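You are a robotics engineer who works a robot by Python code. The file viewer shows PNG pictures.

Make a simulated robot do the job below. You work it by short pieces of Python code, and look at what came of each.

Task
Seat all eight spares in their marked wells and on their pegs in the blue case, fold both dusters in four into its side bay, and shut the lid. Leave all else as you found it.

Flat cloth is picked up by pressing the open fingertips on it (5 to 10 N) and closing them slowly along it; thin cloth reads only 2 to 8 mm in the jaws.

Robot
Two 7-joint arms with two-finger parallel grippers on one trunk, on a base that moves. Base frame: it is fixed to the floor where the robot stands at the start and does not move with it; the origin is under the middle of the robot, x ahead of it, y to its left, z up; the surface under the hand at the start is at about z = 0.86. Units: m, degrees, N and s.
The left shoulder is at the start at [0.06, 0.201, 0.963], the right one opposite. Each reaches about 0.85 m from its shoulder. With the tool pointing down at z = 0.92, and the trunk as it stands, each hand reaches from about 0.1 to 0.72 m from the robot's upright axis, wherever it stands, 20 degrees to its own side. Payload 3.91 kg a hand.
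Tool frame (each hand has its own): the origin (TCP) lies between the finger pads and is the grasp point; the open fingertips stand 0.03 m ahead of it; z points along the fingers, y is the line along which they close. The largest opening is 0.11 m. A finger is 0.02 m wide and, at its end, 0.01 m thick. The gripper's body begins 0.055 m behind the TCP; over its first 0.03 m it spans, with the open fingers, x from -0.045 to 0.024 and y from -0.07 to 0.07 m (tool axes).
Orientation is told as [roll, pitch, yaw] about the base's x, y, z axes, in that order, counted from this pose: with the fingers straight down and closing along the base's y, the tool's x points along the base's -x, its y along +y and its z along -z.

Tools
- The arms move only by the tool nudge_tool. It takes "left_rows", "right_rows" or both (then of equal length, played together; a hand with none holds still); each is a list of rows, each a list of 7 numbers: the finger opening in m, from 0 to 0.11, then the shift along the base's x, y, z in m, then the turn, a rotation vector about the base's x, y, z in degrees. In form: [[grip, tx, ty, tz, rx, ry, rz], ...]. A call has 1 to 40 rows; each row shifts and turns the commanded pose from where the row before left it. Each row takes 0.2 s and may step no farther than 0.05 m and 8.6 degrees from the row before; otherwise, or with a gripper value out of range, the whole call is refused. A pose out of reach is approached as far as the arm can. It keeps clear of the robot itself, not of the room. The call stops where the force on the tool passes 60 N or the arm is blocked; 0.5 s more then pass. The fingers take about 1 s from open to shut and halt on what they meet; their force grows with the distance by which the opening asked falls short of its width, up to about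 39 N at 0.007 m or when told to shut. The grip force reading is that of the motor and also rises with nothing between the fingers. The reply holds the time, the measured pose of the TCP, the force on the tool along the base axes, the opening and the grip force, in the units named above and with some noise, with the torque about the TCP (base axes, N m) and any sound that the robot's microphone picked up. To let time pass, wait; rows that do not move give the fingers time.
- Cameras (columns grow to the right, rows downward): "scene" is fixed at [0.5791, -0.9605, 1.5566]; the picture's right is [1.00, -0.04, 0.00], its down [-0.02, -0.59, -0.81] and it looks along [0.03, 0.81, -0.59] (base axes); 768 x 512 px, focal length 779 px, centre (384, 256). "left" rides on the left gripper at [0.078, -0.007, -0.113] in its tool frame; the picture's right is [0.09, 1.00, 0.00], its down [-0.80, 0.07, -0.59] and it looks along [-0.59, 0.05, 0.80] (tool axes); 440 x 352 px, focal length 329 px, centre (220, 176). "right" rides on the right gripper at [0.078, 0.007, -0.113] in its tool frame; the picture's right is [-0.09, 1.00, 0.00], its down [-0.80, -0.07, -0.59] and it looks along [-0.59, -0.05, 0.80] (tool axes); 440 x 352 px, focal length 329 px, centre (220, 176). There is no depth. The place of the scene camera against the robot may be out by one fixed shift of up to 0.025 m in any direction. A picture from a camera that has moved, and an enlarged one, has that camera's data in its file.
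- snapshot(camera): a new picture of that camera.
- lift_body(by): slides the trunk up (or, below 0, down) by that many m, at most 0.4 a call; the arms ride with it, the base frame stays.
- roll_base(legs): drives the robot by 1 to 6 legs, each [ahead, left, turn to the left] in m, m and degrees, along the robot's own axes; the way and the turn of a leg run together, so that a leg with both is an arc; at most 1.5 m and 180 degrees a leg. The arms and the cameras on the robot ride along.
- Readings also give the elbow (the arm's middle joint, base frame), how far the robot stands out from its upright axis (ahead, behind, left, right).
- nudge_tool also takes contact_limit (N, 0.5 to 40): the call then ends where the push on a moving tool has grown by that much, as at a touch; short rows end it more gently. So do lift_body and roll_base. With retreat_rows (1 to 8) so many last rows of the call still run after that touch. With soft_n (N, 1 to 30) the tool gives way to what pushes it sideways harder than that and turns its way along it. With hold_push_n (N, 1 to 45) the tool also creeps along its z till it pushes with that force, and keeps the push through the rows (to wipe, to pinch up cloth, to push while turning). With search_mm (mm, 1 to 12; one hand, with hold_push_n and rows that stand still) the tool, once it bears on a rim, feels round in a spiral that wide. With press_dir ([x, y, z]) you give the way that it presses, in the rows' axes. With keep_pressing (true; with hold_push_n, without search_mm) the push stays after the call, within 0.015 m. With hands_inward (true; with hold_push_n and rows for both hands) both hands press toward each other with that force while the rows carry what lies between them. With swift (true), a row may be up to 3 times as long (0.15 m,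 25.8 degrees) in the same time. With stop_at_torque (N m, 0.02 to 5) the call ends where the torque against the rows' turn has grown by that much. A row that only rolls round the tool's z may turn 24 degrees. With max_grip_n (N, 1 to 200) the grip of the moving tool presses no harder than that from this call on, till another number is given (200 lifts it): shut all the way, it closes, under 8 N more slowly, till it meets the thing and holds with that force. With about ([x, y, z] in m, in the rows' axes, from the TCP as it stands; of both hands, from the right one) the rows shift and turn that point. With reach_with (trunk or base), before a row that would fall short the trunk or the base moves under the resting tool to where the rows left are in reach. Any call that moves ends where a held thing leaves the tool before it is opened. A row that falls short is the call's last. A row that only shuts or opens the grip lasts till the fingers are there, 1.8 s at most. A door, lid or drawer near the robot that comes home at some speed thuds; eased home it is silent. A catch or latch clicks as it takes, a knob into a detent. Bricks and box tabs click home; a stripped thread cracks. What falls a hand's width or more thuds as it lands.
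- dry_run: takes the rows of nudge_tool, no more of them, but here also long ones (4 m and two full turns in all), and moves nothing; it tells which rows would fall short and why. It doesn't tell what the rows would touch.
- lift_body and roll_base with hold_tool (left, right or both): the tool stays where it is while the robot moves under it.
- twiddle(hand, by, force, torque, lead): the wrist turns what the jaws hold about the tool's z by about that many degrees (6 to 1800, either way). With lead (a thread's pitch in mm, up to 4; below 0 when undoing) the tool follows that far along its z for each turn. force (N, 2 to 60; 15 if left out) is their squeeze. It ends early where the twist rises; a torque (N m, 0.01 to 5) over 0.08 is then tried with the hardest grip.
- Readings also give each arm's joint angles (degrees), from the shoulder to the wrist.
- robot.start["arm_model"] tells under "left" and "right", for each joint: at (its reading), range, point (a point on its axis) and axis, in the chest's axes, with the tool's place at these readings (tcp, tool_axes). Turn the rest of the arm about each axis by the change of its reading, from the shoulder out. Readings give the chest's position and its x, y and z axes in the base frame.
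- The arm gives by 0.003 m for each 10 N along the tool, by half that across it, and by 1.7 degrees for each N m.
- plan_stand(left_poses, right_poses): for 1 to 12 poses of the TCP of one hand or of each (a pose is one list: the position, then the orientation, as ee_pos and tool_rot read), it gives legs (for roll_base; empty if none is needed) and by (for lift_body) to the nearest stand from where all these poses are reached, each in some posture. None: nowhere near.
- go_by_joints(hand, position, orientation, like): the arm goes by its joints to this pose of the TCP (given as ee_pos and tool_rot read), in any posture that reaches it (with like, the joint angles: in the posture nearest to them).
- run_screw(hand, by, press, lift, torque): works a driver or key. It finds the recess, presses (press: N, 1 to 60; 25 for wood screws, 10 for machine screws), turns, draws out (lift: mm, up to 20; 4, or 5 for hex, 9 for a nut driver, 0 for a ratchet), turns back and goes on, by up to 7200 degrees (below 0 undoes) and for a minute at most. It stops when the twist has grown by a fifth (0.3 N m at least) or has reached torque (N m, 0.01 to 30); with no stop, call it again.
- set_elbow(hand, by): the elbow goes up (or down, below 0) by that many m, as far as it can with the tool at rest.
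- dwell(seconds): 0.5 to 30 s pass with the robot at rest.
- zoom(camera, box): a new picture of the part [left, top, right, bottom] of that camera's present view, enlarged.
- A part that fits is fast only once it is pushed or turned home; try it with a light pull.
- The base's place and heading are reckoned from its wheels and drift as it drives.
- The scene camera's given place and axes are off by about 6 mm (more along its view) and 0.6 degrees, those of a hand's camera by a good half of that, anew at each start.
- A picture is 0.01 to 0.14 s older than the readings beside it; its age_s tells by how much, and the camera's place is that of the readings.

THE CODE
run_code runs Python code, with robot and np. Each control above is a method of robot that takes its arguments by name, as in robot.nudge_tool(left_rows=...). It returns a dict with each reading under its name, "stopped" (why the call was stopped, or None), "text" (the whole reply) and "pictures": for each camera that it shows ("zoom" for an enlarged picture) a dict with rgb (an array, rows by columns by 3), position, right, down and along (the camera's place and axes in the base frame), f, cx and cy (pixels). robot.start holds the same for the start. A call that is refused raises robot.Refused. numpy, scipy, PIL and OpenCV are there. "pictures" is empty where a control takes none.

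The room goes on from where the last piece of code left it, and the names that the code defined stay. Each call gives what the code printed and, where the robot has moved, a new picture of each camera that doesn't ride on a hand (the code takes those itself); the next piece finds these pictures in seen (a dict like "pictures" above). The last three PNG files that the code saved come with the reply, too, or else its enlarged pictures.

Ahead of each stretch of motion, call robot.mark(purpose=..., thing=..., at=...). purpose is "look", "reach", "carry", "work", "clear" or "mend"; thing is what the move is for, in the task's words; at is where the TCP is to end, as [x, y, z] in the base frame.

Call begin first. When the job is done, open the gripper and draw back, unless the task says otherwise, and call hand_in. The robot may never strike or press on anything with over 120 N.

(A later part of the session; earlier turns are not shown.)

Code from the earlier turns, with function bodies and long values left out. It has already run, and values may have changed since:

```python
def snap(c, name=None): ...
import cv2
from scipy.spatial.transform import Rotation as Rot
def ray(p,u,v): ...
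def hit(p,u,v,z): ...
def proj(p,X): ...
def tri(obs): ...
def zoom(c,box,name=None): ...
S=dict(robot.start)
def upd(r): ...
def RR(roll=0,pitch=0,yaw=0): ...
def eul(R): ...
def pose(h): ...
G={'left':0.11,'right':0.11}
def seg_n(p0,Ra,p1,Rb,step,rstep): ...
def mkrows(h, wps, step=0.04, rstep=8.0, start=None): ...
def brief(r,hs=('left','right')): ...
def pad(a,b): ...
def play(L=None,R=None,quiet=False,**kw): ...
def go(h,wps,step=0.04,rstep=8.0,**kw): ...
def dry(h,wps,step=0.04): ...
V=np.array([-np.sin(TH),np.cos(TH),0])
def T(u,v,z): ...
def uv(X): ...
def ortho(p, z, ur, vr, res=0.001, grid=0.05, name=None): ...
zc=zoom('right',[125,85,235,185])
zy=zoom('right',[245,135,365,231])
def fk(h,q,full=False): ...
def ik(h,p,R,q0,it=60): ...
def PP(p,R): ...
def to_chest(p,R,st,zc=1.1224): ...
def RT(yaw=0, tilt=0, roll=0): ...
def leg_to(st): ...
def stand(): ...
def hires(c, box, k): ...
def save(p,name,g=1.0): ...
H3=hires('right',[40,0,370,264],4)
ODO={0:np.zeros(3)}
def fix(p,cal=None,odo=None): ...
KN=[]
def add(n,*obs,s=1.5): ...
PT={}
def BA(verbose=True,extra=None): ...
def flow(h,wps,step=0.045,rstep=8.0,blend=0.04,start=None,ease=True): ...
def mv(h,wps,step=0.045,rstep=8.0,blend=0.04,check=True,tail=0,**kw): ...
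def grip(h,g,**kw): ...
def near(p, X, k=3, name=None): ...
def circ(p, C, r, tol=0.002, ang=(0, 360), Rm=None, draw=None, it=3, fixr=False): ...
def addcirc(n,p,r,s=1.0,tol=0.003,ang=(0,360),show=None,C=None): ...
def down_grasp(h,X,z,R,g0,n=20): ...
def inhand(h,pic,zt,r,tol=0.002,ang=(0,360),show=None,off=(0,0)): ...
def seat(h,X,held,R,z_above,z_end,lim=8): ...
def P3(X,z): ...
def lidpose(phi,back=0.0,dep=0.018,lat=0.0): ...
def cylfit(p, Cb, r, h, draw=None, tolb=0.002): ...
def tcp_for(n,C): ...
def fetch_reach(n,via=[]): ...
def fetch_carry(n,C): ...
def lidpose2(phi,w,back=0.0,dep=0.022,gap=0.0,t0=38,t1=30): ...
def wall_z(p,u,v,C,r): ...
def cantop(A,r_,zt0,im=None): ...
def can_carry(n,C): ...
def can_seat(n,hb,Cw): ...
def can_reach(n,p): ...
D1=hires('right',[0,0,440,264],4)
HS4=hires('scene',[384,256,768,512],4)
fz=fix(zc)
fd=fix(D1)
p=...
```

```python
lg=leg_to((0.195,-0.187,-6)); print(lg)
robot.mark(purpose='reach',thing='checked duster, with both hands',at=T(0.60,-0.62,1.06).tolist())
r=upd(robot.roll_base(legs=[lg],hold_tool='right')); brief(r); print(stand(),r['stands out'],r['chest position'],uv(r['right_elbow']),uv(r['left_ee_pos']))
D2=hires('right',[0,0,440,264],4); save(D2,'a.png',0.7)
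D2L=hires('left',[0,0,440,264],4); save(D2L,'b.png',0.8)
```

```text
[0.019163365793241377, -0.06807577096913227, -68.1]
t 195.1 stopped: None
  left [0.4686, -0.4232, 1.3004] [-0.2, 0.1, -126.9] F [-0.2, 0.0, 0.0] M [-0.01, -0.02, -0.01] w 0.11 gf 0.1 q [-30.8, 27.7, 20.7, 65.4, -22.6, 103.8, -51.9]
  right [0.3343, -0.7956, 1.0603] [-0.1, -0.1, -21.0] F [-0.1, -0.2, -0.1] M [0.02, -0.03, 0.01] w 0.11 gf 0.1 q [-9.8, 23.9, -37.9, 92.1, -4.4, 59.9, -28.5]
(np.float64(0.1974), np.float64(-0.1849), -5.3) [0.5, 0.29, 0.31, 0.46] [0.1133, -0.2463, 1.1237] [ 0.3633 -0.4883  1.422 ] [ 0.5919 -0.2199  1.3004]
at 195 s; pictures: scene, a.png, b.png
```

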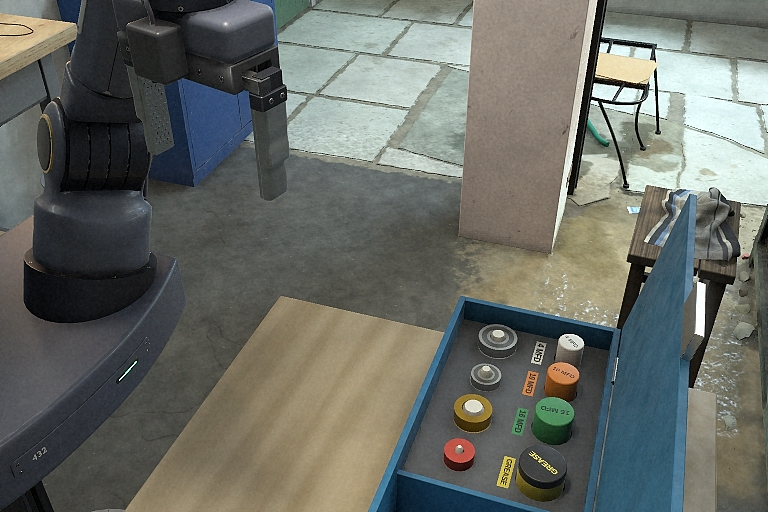

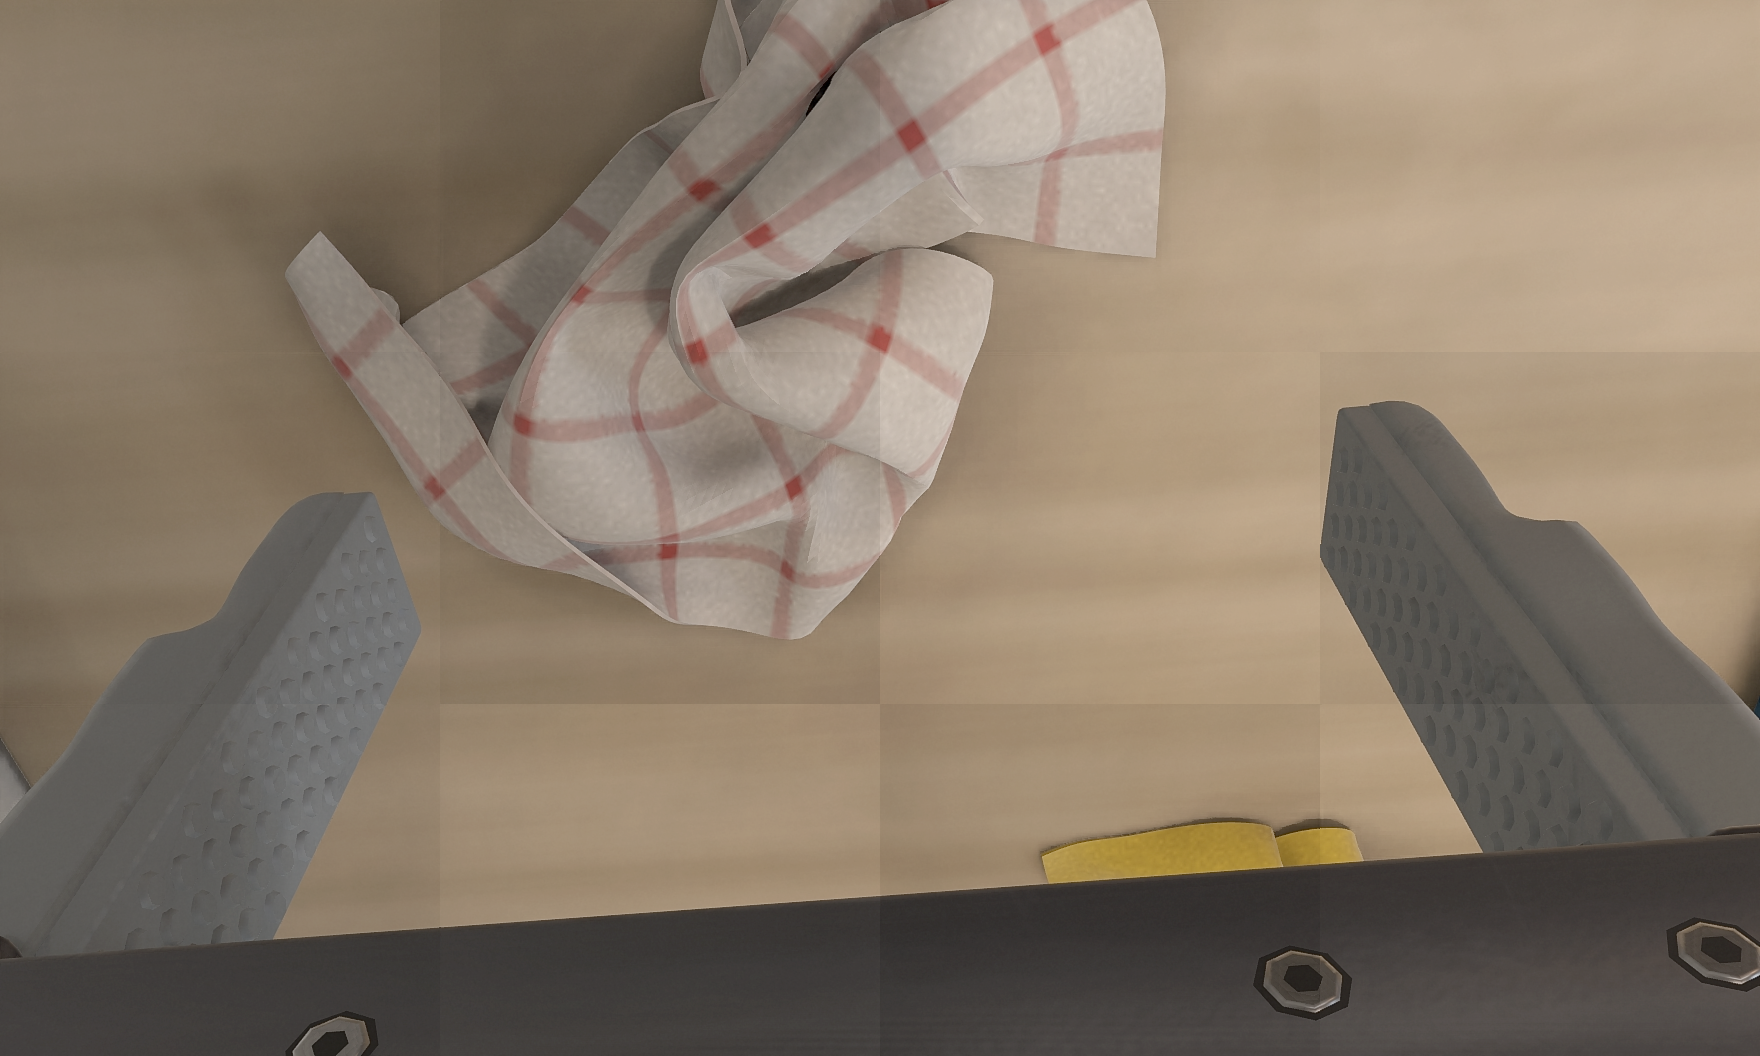

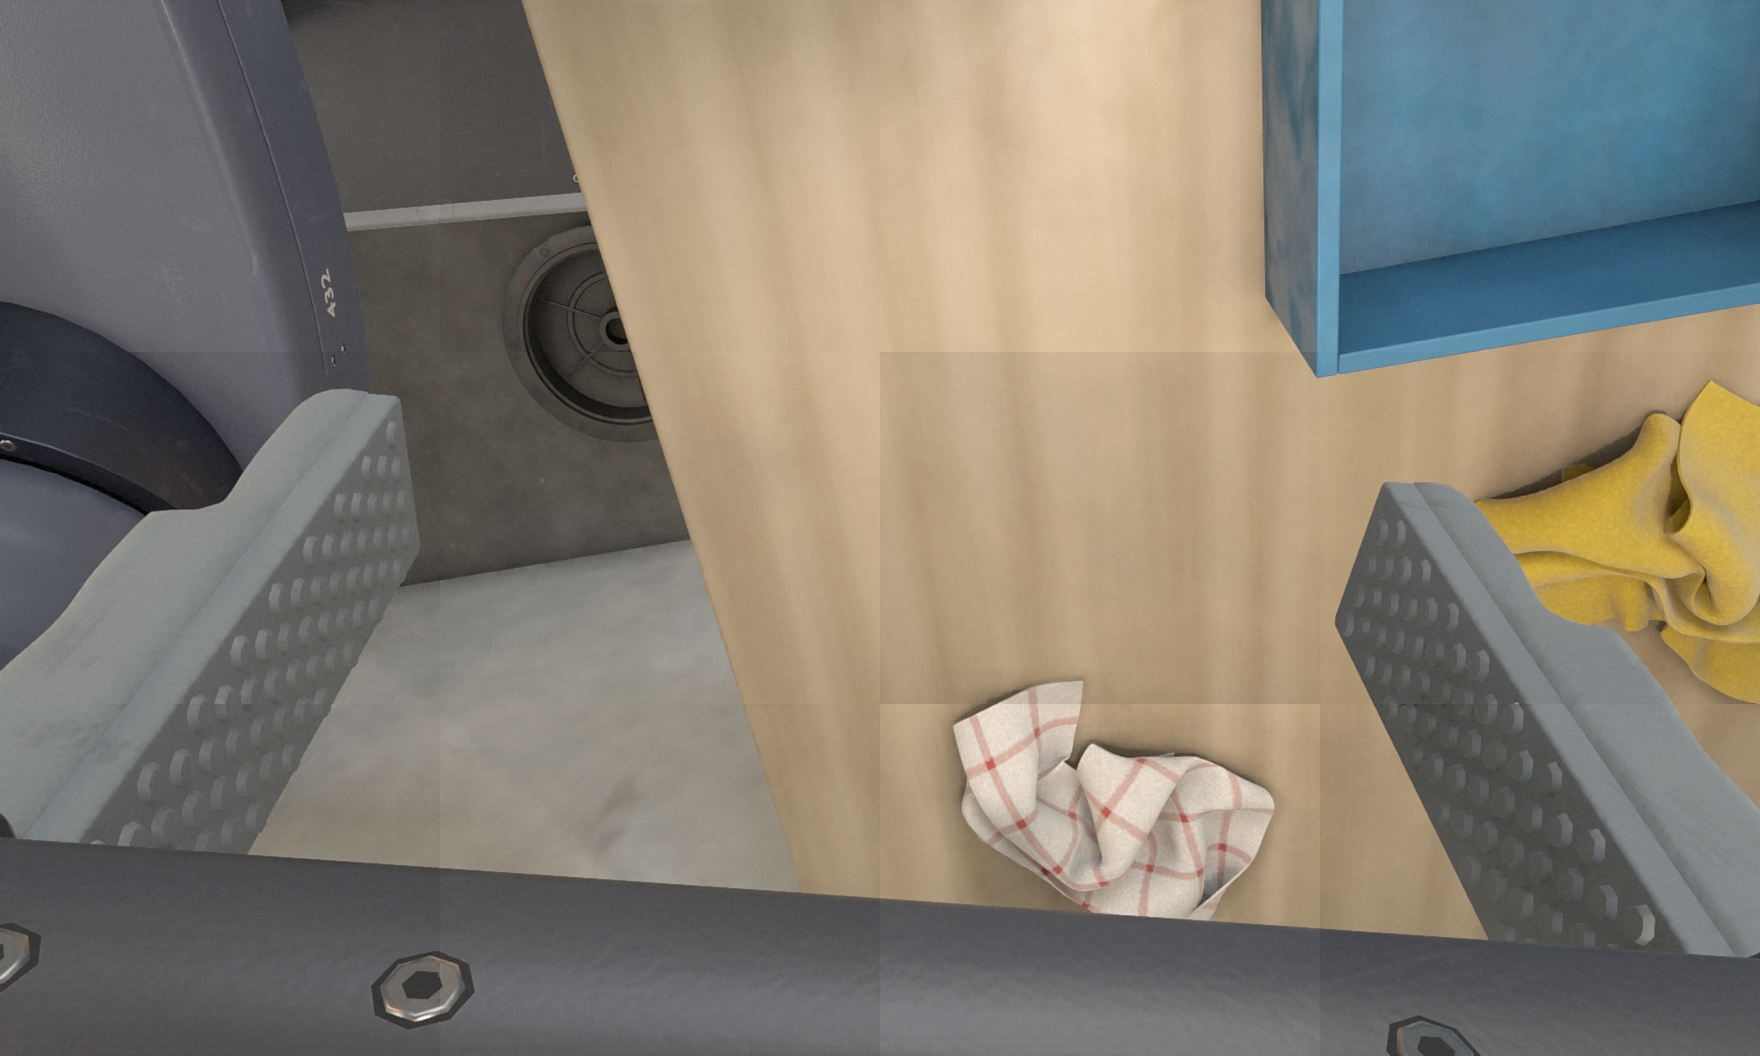

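```python
D2raw=dict(D2);D2Lraw=dict(D2L)   # same pictures without stand tag, for finger points
D2['st']=2;D2L['st']=2;ODO[2]=np.zeros(3)
for n,a,b,c,d in (('cA',(655,197),(1157,257),(1155,257),(1083,681)),('cxB',(500,384),(883,340),(880,339),(1106,813)),('cX2',(411,292),(914,136),(910,134),(1020,824)),('cX1',(456,175),(1048,39),(1045,37),(990,765)),('cY1',(542,486),(795,489),(793,488),(1184,818)),('cY2',(510,565),(669,551),(667,551),(1222,847)),('cD',(167,519),(322,234),(320,232),None)):
    add(n,(zc,a[0]/2,a[1]/2),(D1,*b),(D2,*c))
    if d: add(n,(D2L,*d))
add('yC1',(D1,1042,852),(D2,1041,854),(zy,40,137.5))
add('yC3',(D2L,1711,381),(zy,304.5,106.5),(H3,56,325))
p,R=D2L['tp']
for (x,y),(u,v) in {(0.01,-0.055):(400,396),(-0.01,-0.055):(419,553),(0.01,0.055):(1384,482),(-0.01,0.055):(1335,623)}.items(): KN.append((p+R@[x,y,0.03],D2Lraw,u,v,8))
BA()
print('case FR top',uv(hit(fix(D2L),1317,377,0.947)),'bottom',uv(hit(fix(D2L),1266,297,0.86)),'inner floor',uv(hit(fix(D2L),1338,273,0.865)),'table edge',uv(hit(fix(D2L),524,0,0.86)),uv(hit(fix(D2L),800,890,0.86)))
for n in ('cA','cxB','cD','yC1','yC3','pegR','w4'): print(n,uv(PT[n]))
ZF2=zoom('scene',[130,90,322,218]); ZF2['cam']='scene'; im=ZF2['rgb'].copy()
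d=ODO[2];Rz=Rot.from_euler('z',d[2]).as_matrix()
for y in (-0.065,-0.055,0.055,0.065):
    for x in (-0.01,0.01):
        q=proj(fix(ZF2),Rz@(p+R@[x,y,0.03])+[d[0],d[1],0]); cv2.circle(im,tuple(int(a) for a in q),2,(255,0,0),-1)
save(im,'a.png')
```

```text
scene [ -2.247  -13.1143  -1.546 ] [ 0.3723 -0.1487  0.104 ]
left [-2.1657 -0.8269  8.8864] [-0.2921 -0.1398 -0.2665]
right [ 0.8661 -0.2255  4.4714] [-0.0835  0.6506  0.3912]
odo {0: array([ 0.0025,  0.0029, -0.0101]), 2: array([ 0.0014,  0.0007, -0.0076])} rms 0.46834398358430995
  big backleft_in right (1204, 382) [0.5102 2.6645]
case FR top [ 0.7227 -0.3676  0.947 ] bottom [ 0.7237 -0.369   0.86  ] inner floor [ 0.7517 -0.3622  0.865 ] table edge [ 0.4551 -0.2068  0.86  ] [ 0.4558 -0.6735  0.86  ]
cA [ 0.6297 -0.5524  0.8612]
cxB [ 0.6325 -0.6173  0.8903]
cD [ 0.603  -0.7365  0.8774]
yC1 [ 0.8183 -0.5807  0.8603]
yC3 [ 0.9125 -0.4406  0.8606]
pegR [ 0.7815 -0.1391  0.9328]
w4 [0.8668 0.0512 0.9125]
at 195 s; pictures: a.png
```

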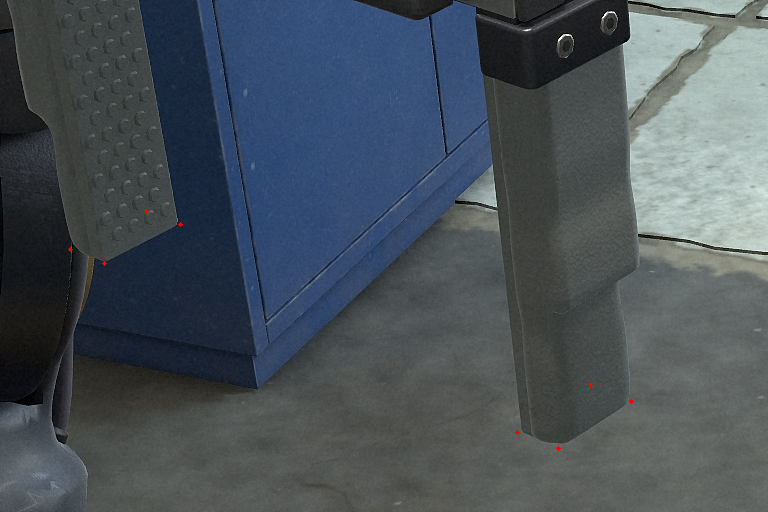

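```python
CUR=2
def odoR(): d=ODO[CUR]; return Rot.from_euler('z',d[2]).as_matrix(),np.array([d[0],d[1],0])
def pose(h):
    Rz,t=odoR(); return Rz@np.array(S[h+'_ee_pos'],float)+t,Rz@RR(*S[h+'_tool_rot'])
def cvt(rows):
    if not rows: return rows
    Rz,t=odoR(); return [[r[0],*map(float,Rz.T@r[1:4]),*map(float,Rz.T@r[4:7])] for r in rows]
def mark(purpose,thing,at):
    Rz,t=odoR(); robot.mark(purpose=purpose,thing=thing,at=[float(x) for x in Rz.T@(np.array(at,float)-t)])
_hires=hires;_near=near
def hires(c,box,k):
    o=_hires(c,box,k)
    if c!='scene': o['st']=CUR
    return o
def near(c,X,k=3,name=None):
    W,H=(768,512) if c=='scene' else (440,352)
    b=snap(c); b['cam']=c
    if c!='scene': b['st']=CUR
    u,v=proj(fix(b),X); w,hh=W/k,H/k
    x0=float(np.clip(u-w/2,0,W-w));y0=float(np.clip(v-hh/2,0,H-hh))
    z=zoom(c,[x0,y0,x0+w,y0+hh]); z['cam']=c
    if c!='scene': z['tp']=pose(c); z['st']=CUR
    if name: save(z,name,0.8)
    return z
def _path(h,wps,step,blend):
    p0,Ra=pose(h);P=[p0];Rs=[Ra];Gs=[G[h]];St=[]
    for w in wps:
        P.append(np.array(w[0],float) if w[0] is not None else P[-1]);Rs.append(w[1] if len(w)>1 and w[1] is not None else Rs[-1])
        Gs.append(w[2] if len(w)>2 and w[2] is not None else Gs[-1]);St.append(w[3] if len(w)>3 else step)
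    N=len(wps);L=[np.linalg.norm(P[i+1]-P[i]) for i in range(N)]
    RV=[Rot.from_matrix(Rs[i+1]@Rs[i].T).as_rotvec() for i in range(N)]
    def at(s):
        i=min(int(s),N-1);t=s-i;p=P[i]+(P[i+1]-P[i])*t;j=int(round(s))
        if 0<j<N and blend>0 and min(L[j-1],L[j])>1e-4:
            b=min(blend,0.45*L[j-1],0.45*L[j]);d=(s-j)*(L[j] if s>=j else L[j-1])
            if abs(d)<b:
                k=(d+b)/(2*b);A=P[j]+(P[j-1]-P[j])*b/L[j-1];B=P[j]+(P[j+1]-P[j])*b/L[j]
                p=(1-k)**2*A+2*k*(1-k)*P[j]+k*k*B
        return p,Rot.from_rotvec(RV[i]*t).as_matrix()@Rs[i],i
    return at,N,St,RV,Gs,p0,Ra
def flow2(W,step=0.045,rstep=8.0,blend=0.04,ease=True):
    PA={h:_path(h,w,step,blend) for h,w in W.items() if w}; N=next(iter(PA.values()))[1]; assert all(v[1]==N for v in PA.values())
    ss=np.linspace(0,N,60*N+1);dl=np.full(len(ss)-1,1e-6)
    for h,(at,_,St,RV,Gs,p0,Ra) in PA.items():
        D=[at(s) for s in ss]
        dl=np.maximum(dl,[max(np.linalg.norm(D[k+1][0]-D[k][0])/St[D[k][2]],np.degrees(np.linalg.norm(RV[D[k][2]]))/60/rstep) for k in range(len(ss)-1)])
    C=np.r_[0,np.cumsum(dl)];e=ease and C[-1]>2
    n=max(1,int(np.ceil(C[-1]+(1.0 if e else 0)-1e-6)));w=np.ones(n)
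    if e: w[0]=w[-1]=0.5
    cs=np.cumsum(w)/w.sum()*C[-1];out={}
    for h,(at,_,St,RV,Gs,pp,Rp) in PA.items():
        rows=[]
        for c in cs:
            p,R,i=at(float(np.interp(c,C,ss)))
            rows.append([float(Gs[i+1]),*map(float,p-pp),*map(float,np.degrees(Rot.from_matrix(R@Rp.T).as_rotvec()))]);pp,Rp=p,R
        out[h]=cvt(rows)
    return out
def both(L=None,R=None,step=0.045,rstep=8.0,blend=0.04,check=True,test=False,tail=0,**kw):
    o=flow2({'left':L,'right':R},step,rstep,blend)
    for h in o: o[h]+=[[o[h][-1][0],0,0,0,0,0,0]]*tail
    n=len(next(iter(o.values())))
    if check or test:
        t=robot.dry_run(**{h+'_rows':r[:40] for h,r in o.items()})['text']
        if test: print(n,t); return
        if 'short' in t or 'in reach' not in t: raise RuntimeError(t)
    for k in range(0,n,40):
        r=play(L=o.get('left',[])[k:k+40],R=o.get('right',[])[k:k+40],**kw)
        if r['stopped']: break
    if not kw.get('quiet'):
        for h in o: print('   uv',h,uv(pose(h)[0]))
    return r
def mv(h,wps,**kw): return both(**{'L' if h=='left' else 'R':wps},**kw)
def tip2tcp(X,R): return np.array(X,float)-0.03*R[:,2]
RA=RT(-90,11); XA=T(0.607,-0.567,0.8615)
Lw=[(T(0.61,-0.44,1.03),RT(-92,8),0.028),(tip2tcp(XA,RA)+[0,0,0.035]+0.004*V,RA,0.028)]
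Rw=[(T(0.645,-0.70,1.06),RT(55),0.06),(T(0.66,-0.71,1.05),RT(70),0.06)]
both(Lw+[(tip2tcp(XA,RA),RA)],Rw+[Rw[-1]],test=True)
mark('reach','checked duster, first corner',tip2tcp(XA,RA))
both(Lw,Rw)
D3L=hires('left',[110,0,330,264],4); D3=hires('right',[0,0,440,264],4)
im=D3L['rgb'].copy()
for x in (-0.01,0.01):
    for y in (-0.0245,-0.014,0.014,0.0245): cv2.circle(im,tuple(int(a) for a in proj(fix(D3L),XA+RA@[x,y,0])),3,(0,0,255),-1)
cv2.circle(im,tuple(int(a) for a in proj(fix(D3L),PT['cA'])),3,(0,255,0),-1)
save(im,'a.png',0.8); save(D3,'b.png',0.7)
```

```text
13 every row is in reach
t 198.3 stopped: None
  left [0.3626, -0.74, 0.9251] [-0.2, -10.8, -111.3] F [0.1, 0.2, 0.6] M [-0.01, 0.01, 0.0] w 0.0286 gf 0.1 q [-46.1, 89.3, 14.7, 34.5, -24.1, 64.6, -25.6]
  right [0.3564, -0.9014, 1.05] [0.1, 0.0, 48.9] F [0.0, 0.1, 0.0] M [-0.02, 0.0, 0.01] w 0.0598 gf 0.0 q [14.0, 35.7, -19.2, 66.4, -6.9, 69.6, -102.8]
  > left joints allow a turn about the tool's z of: [150.0, -210.0] | right joints allow a turn about the tool's z of: [310.0, -80.0]
   uv left [ 0.6074 -0.5569  0.9251]
   uv right [ 0.6602 -0.7096  1.05  ]
at 198 s; pictures: scene, a.png, b.png
```

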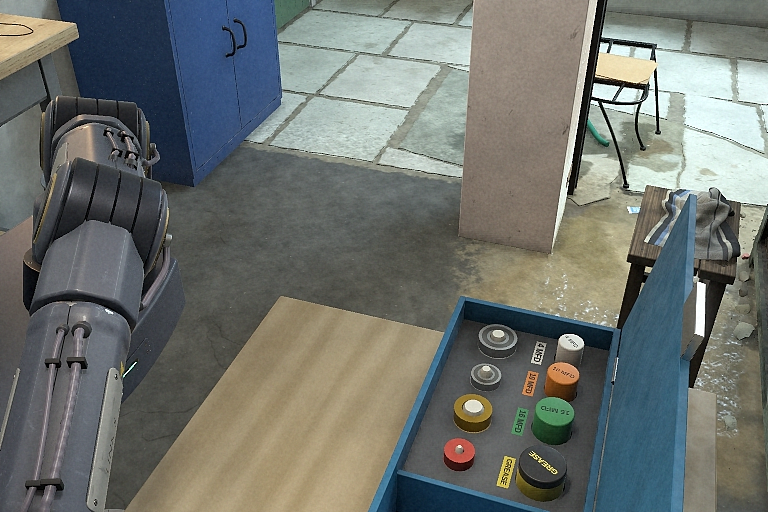

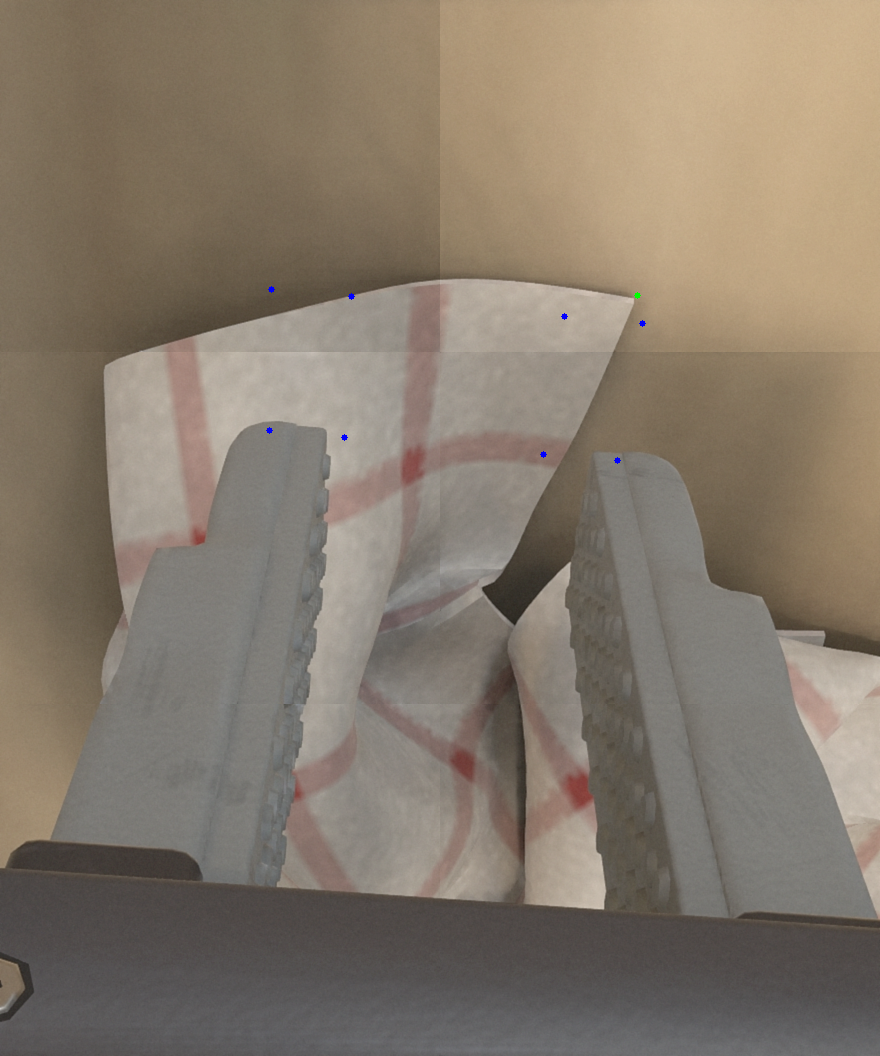

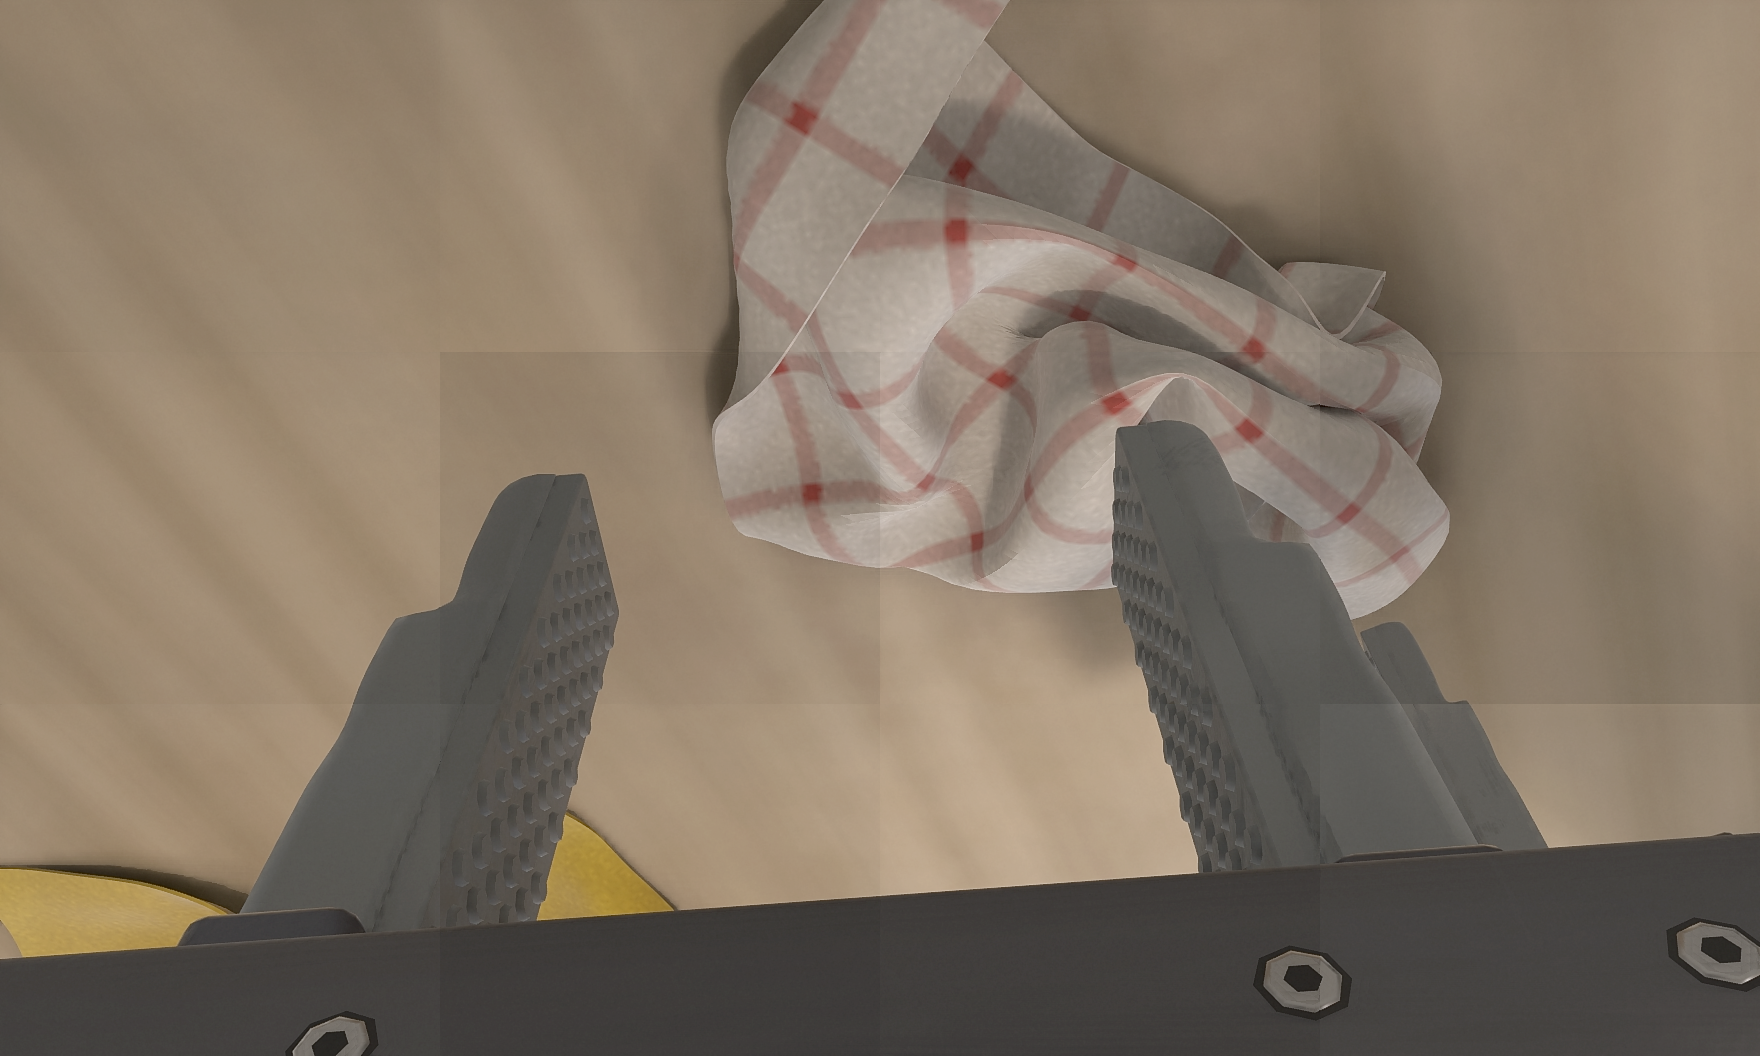

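```python
def pinch(h,X,R,g,push=7,zlow=None,dg=0.004,**kw):
    p=tip2tcp(X,R); zl=p[2]-0.005 if zlow is None else zlow
    r=mv(h,[(p+[0,0,0.010],R,g,0.015),(P3(p,zl),R,g,0.005)],blend=0,contact_limit=4)
    gs=list(np.arange(g-dg,0.001,-dg))+[0.0,0.0]
    rows=[[g,0,0,0,0,0,0]]*2+[[float(x),0,0,0,0,0,0] for x in gs]
    r=play(**{'L' if h=='left' else 'R':rows},hold_push_n=push,max_grip_n=200,**kw); print('   uv',uv(pose(h)[0])); return r
XA=T(0.606,-0.569,0.8625)
pinch('left',XA,RA,0.028)
z=near('left',XA,2.5,'a.png')
```

```text
t 200.5 stopped: stopped in row 6 (left hand): the force on the tool changed by as much as was asked; the commanded pose now lies on the row's line, as far along as the tool got
  left [0.3584, -0.7455, 0.8928] [0.0, -11.2, -111.4] F [0.0, -0.2, 1.3] M [0.03, 0.04, 0.0] w 0.0275 gf 0.1 q [-46.2, 93.4, 14.4, 32.2, -24.2, 62.3, -25.8]
  > left joints allow a turn about the tool's z of: [150.0, -210.0] | stopped in row 6 (left hand): the force on the tool changed by as much as was asked; the commanded pose now lies on the row's line, as far along as the tool got
   uv left [ 0.6055 -0.5636  0.8928]
t 208.6 stopped: None
  left [0.358, -0.7464, 0.8925] [0.5, -11.2, -111.2] F [0.3, -0.3, 6.2] M [0.02, 0.04, -0.01] w 0.0026 gf 19.6 q [-46.4, 93.5, 14.1, 32.0, -24.3, 62.1, -25.4]
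  > left joints allow a turn about the tool's z of: [150.0, -210.0]
   uv [ 0.6054 -0.5646  0.8925]
at 209 s; pictures: scene, a.png
```

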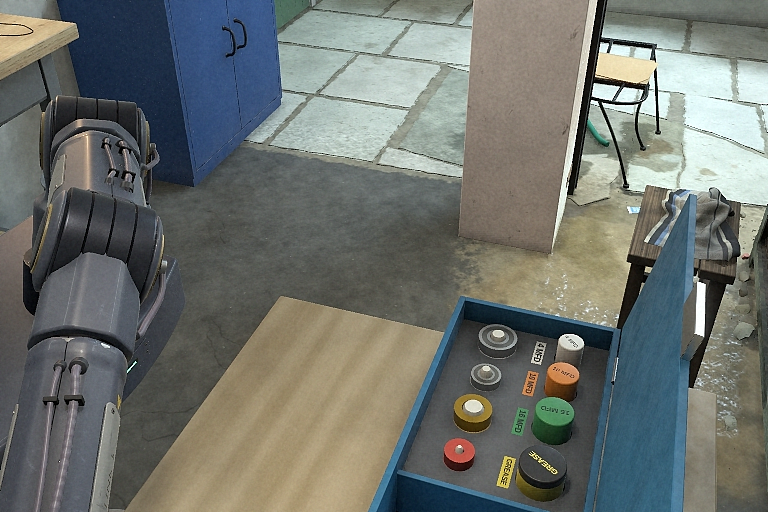

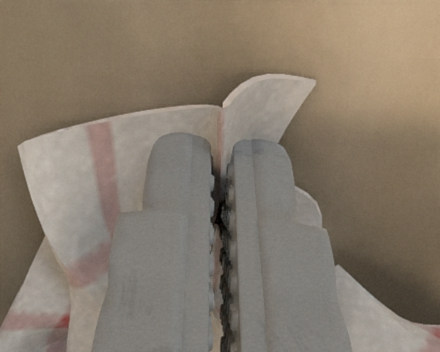

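```python
p,R=pose('left')
mark('work','checked duster, drawn out by its corner',T(0.61,-0.42,0.92))
mv('left',[(p+[0,0,0.025]+0.01*V,None,None,0.02),(T(0.61,-0.42,0.925),RT(-90,4),None,0.03)])
D4=hires('right',[0,0,440,264],4); D4L=hires('left',[0,0,440,264],2); save(D4,'a.png',0.7); save(D4L,'b.png',0.8)
```

```text
t 210.5 stopped: None
  left [0.4154, -0.613, 0.9222] [-0.3, -3.9, -111.1] F [-0.1, -0.5, 0.5] M [0.05, -0.01, -0.01] w 0.0026 gf 20.2 q [-38.0, 70.5, 9.7, 70.4, -26.6, 53.6, -23.5]
  > left joints allow a turn about the tool's z of: [160.0, -240.0]
   uv left [ 0.6106 -0.4194  0.9222]
at 211 s; pictures: scene, a.png, b.png
```

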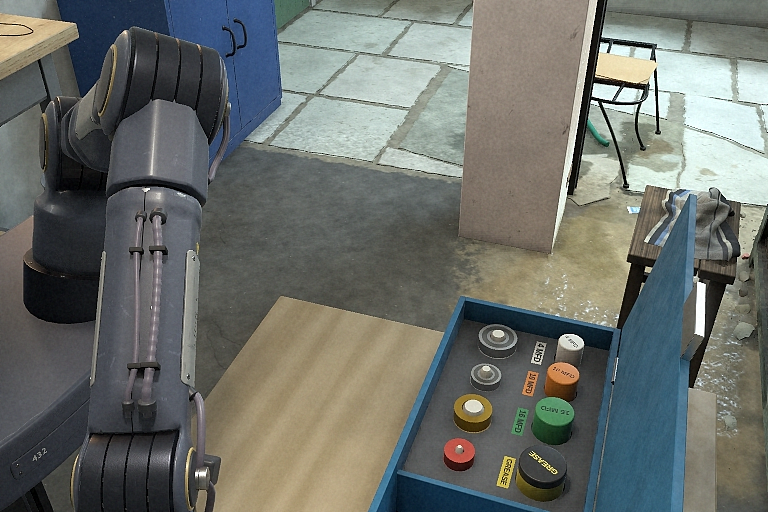

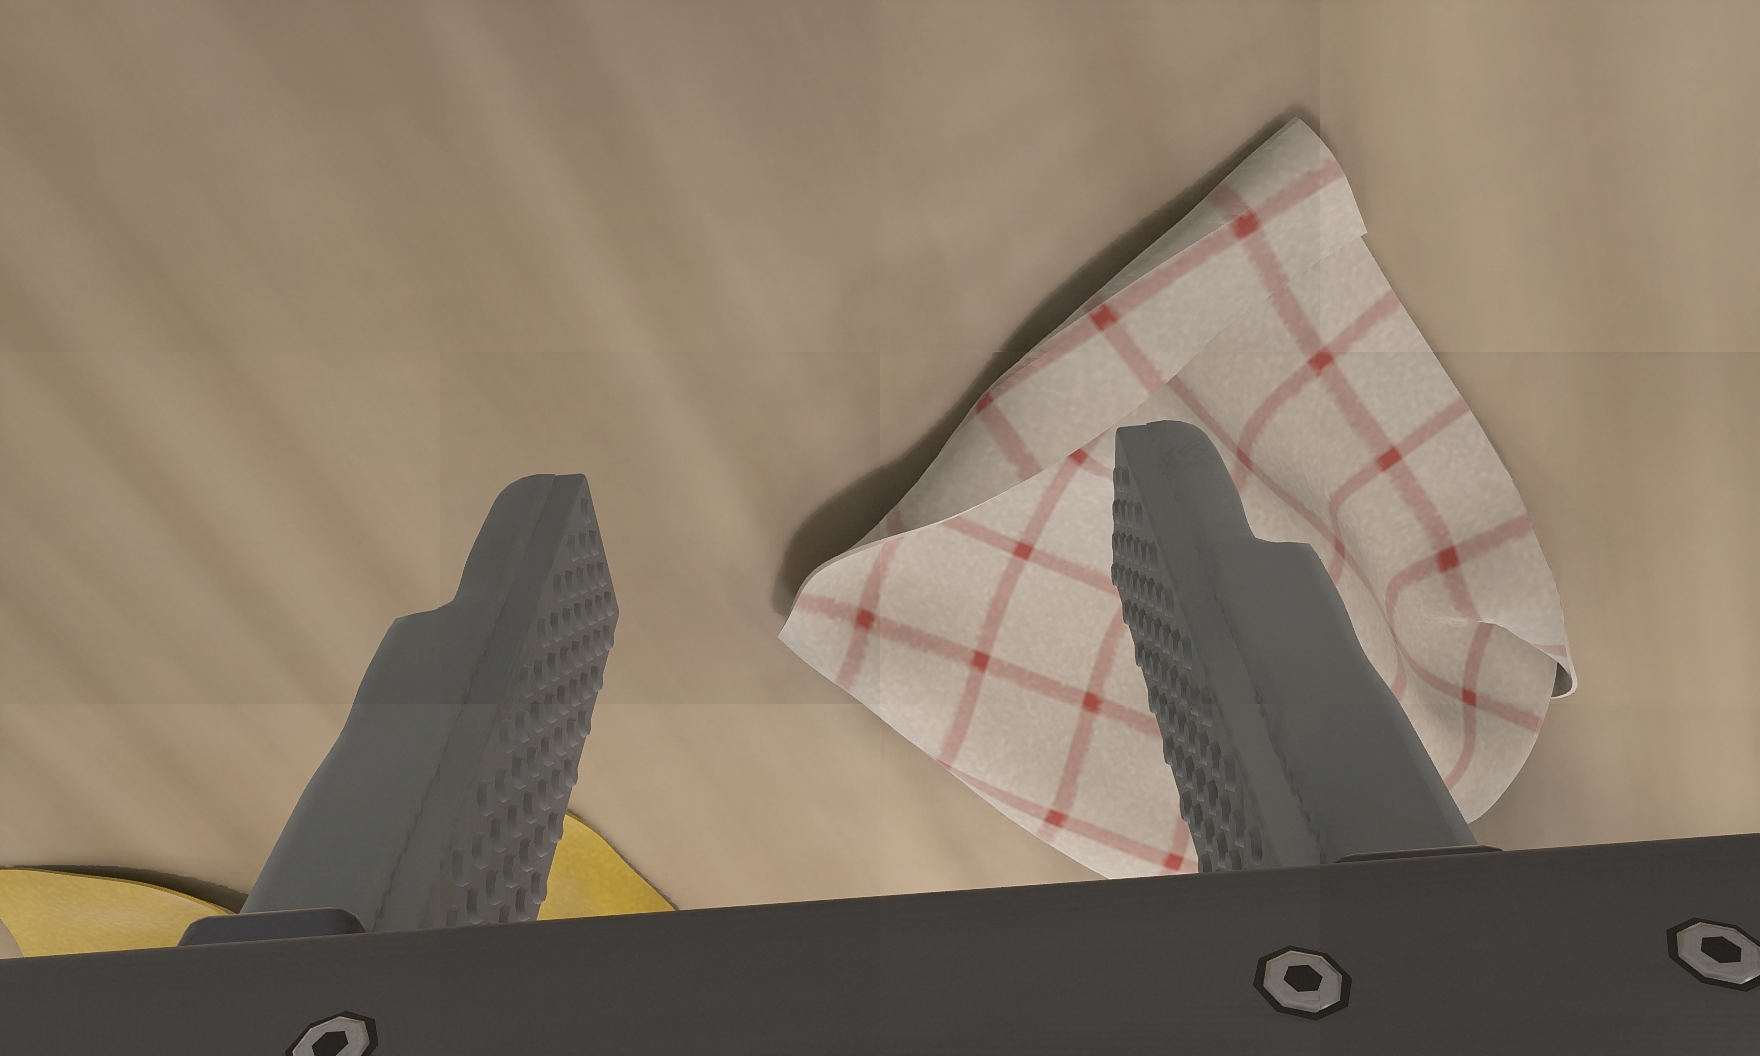

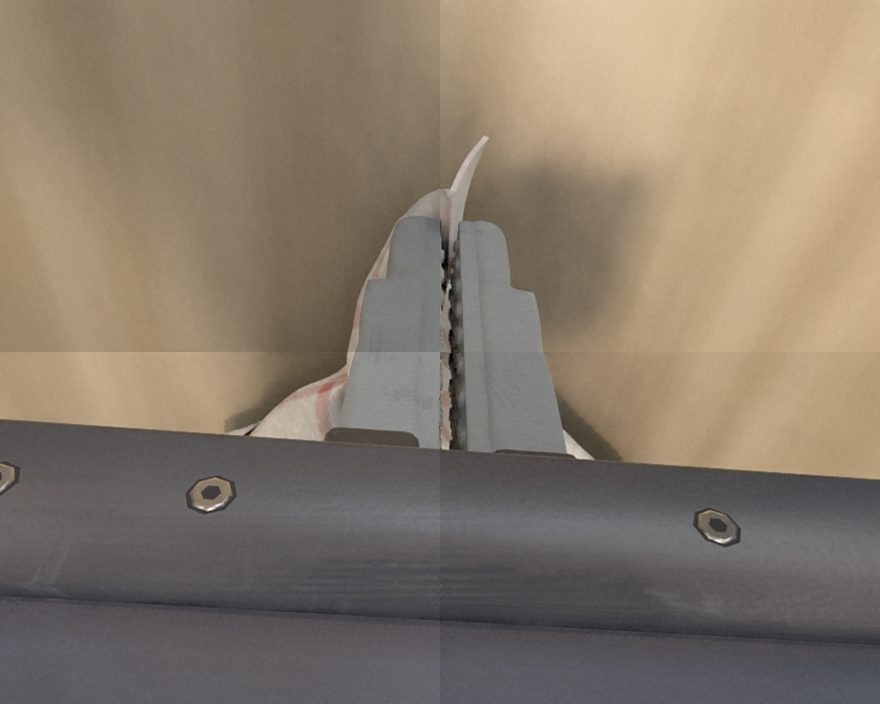

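```python
a=ortho(fix(D4),0.865,(0.45,0.80),(-0.78,-0.38),0.0004,0.05); save(a,'a.png',0.7)
```

```text
at 211 s; pictures: a.png
```

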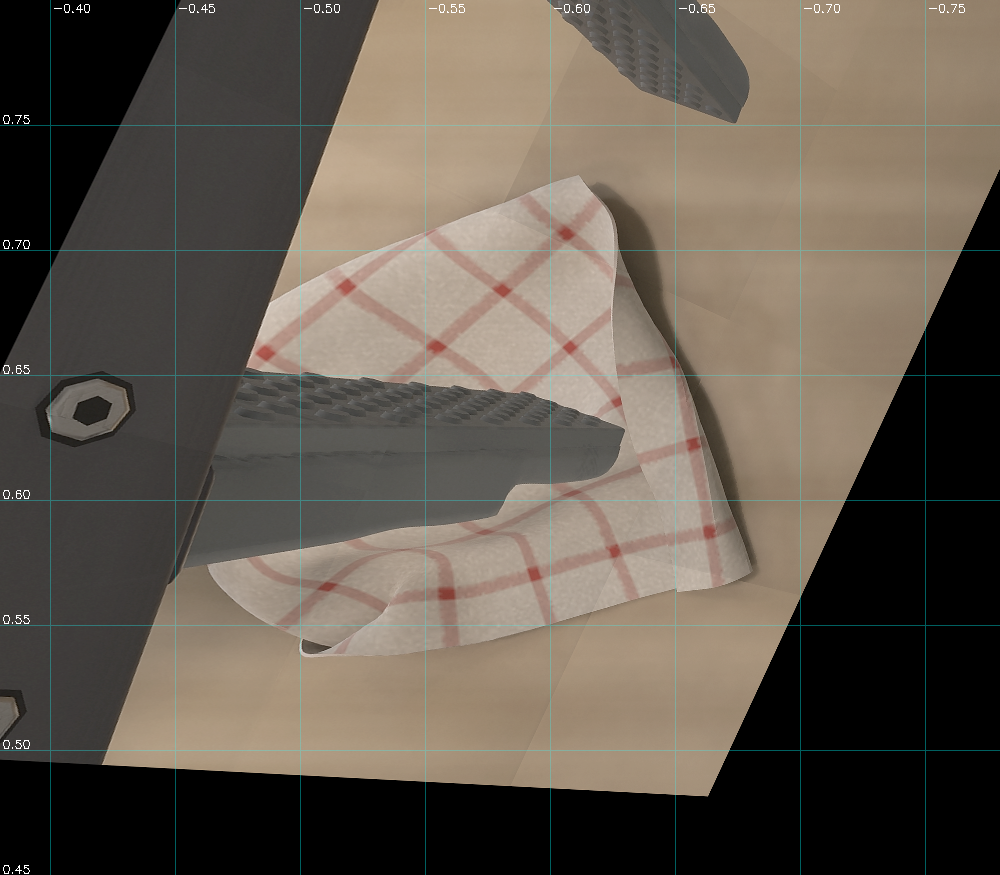

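```python
Lw=[(T(0.60,-0.36,1.02),RT(-90,0)),(T(0.57,-0.22,1.2),None),(T(0.56,-0.10,1.245),RT(-90,0),None,0.03)]
Rw=[(T(0.65,-0.68,1.06),RT(72,5),0.06),(T(0.61,-0.56,1.07),RT(82,25),0.06),(T(0.58,-0.38,1.06),RT(90,42),0.06)]
both(Lw,Rw,test=True)
mark('work','checked duster, lifted to hang by a corner',Lw[-1][0])
both(Lw,Rw,tail=3)
S5=hires('scene',[192,60,448,512],3); save(S5,'a.png',0.9)
D5=hires('right',[0,0,440,264],4); save(D5,'b.png',0.7)
```

```text
13 every row is in reach
t 214.5 stopped: None
  left [0.4833, -0.2971, 1.2445] [0.1, 0.0, -111.4] F [-0.2, -0.2, 0.0] M [0.03, -0.02, -0.01] w 0.0026 gf 19.8 q [-22.9, 7.0, 10.7, 93.6, -17.9, 90.9, -49.3]
  right [0.4015, -0.5651, 1.0595] [-0.1, -42.1, 68.7] F [0.1, -0.2, -0.2] M [0.04, 0.0, 0.02] w 0.0598 gf 0.1 q [11.5, 20.9, 3.4, 109.4, 23.4, 59.0, -116.9]
  > left joints allow a turn about the tool's z of: [120.0, -220.0] | right joints allow a turn about the tool's z of: [330.0, -60.0]
   uv left [ 0.5592 -0.1004  1.2445]
   uv right [ 0.5802 -0.3799  1.0595]
at 216 s; pictures: scene, a.png, b.png
```

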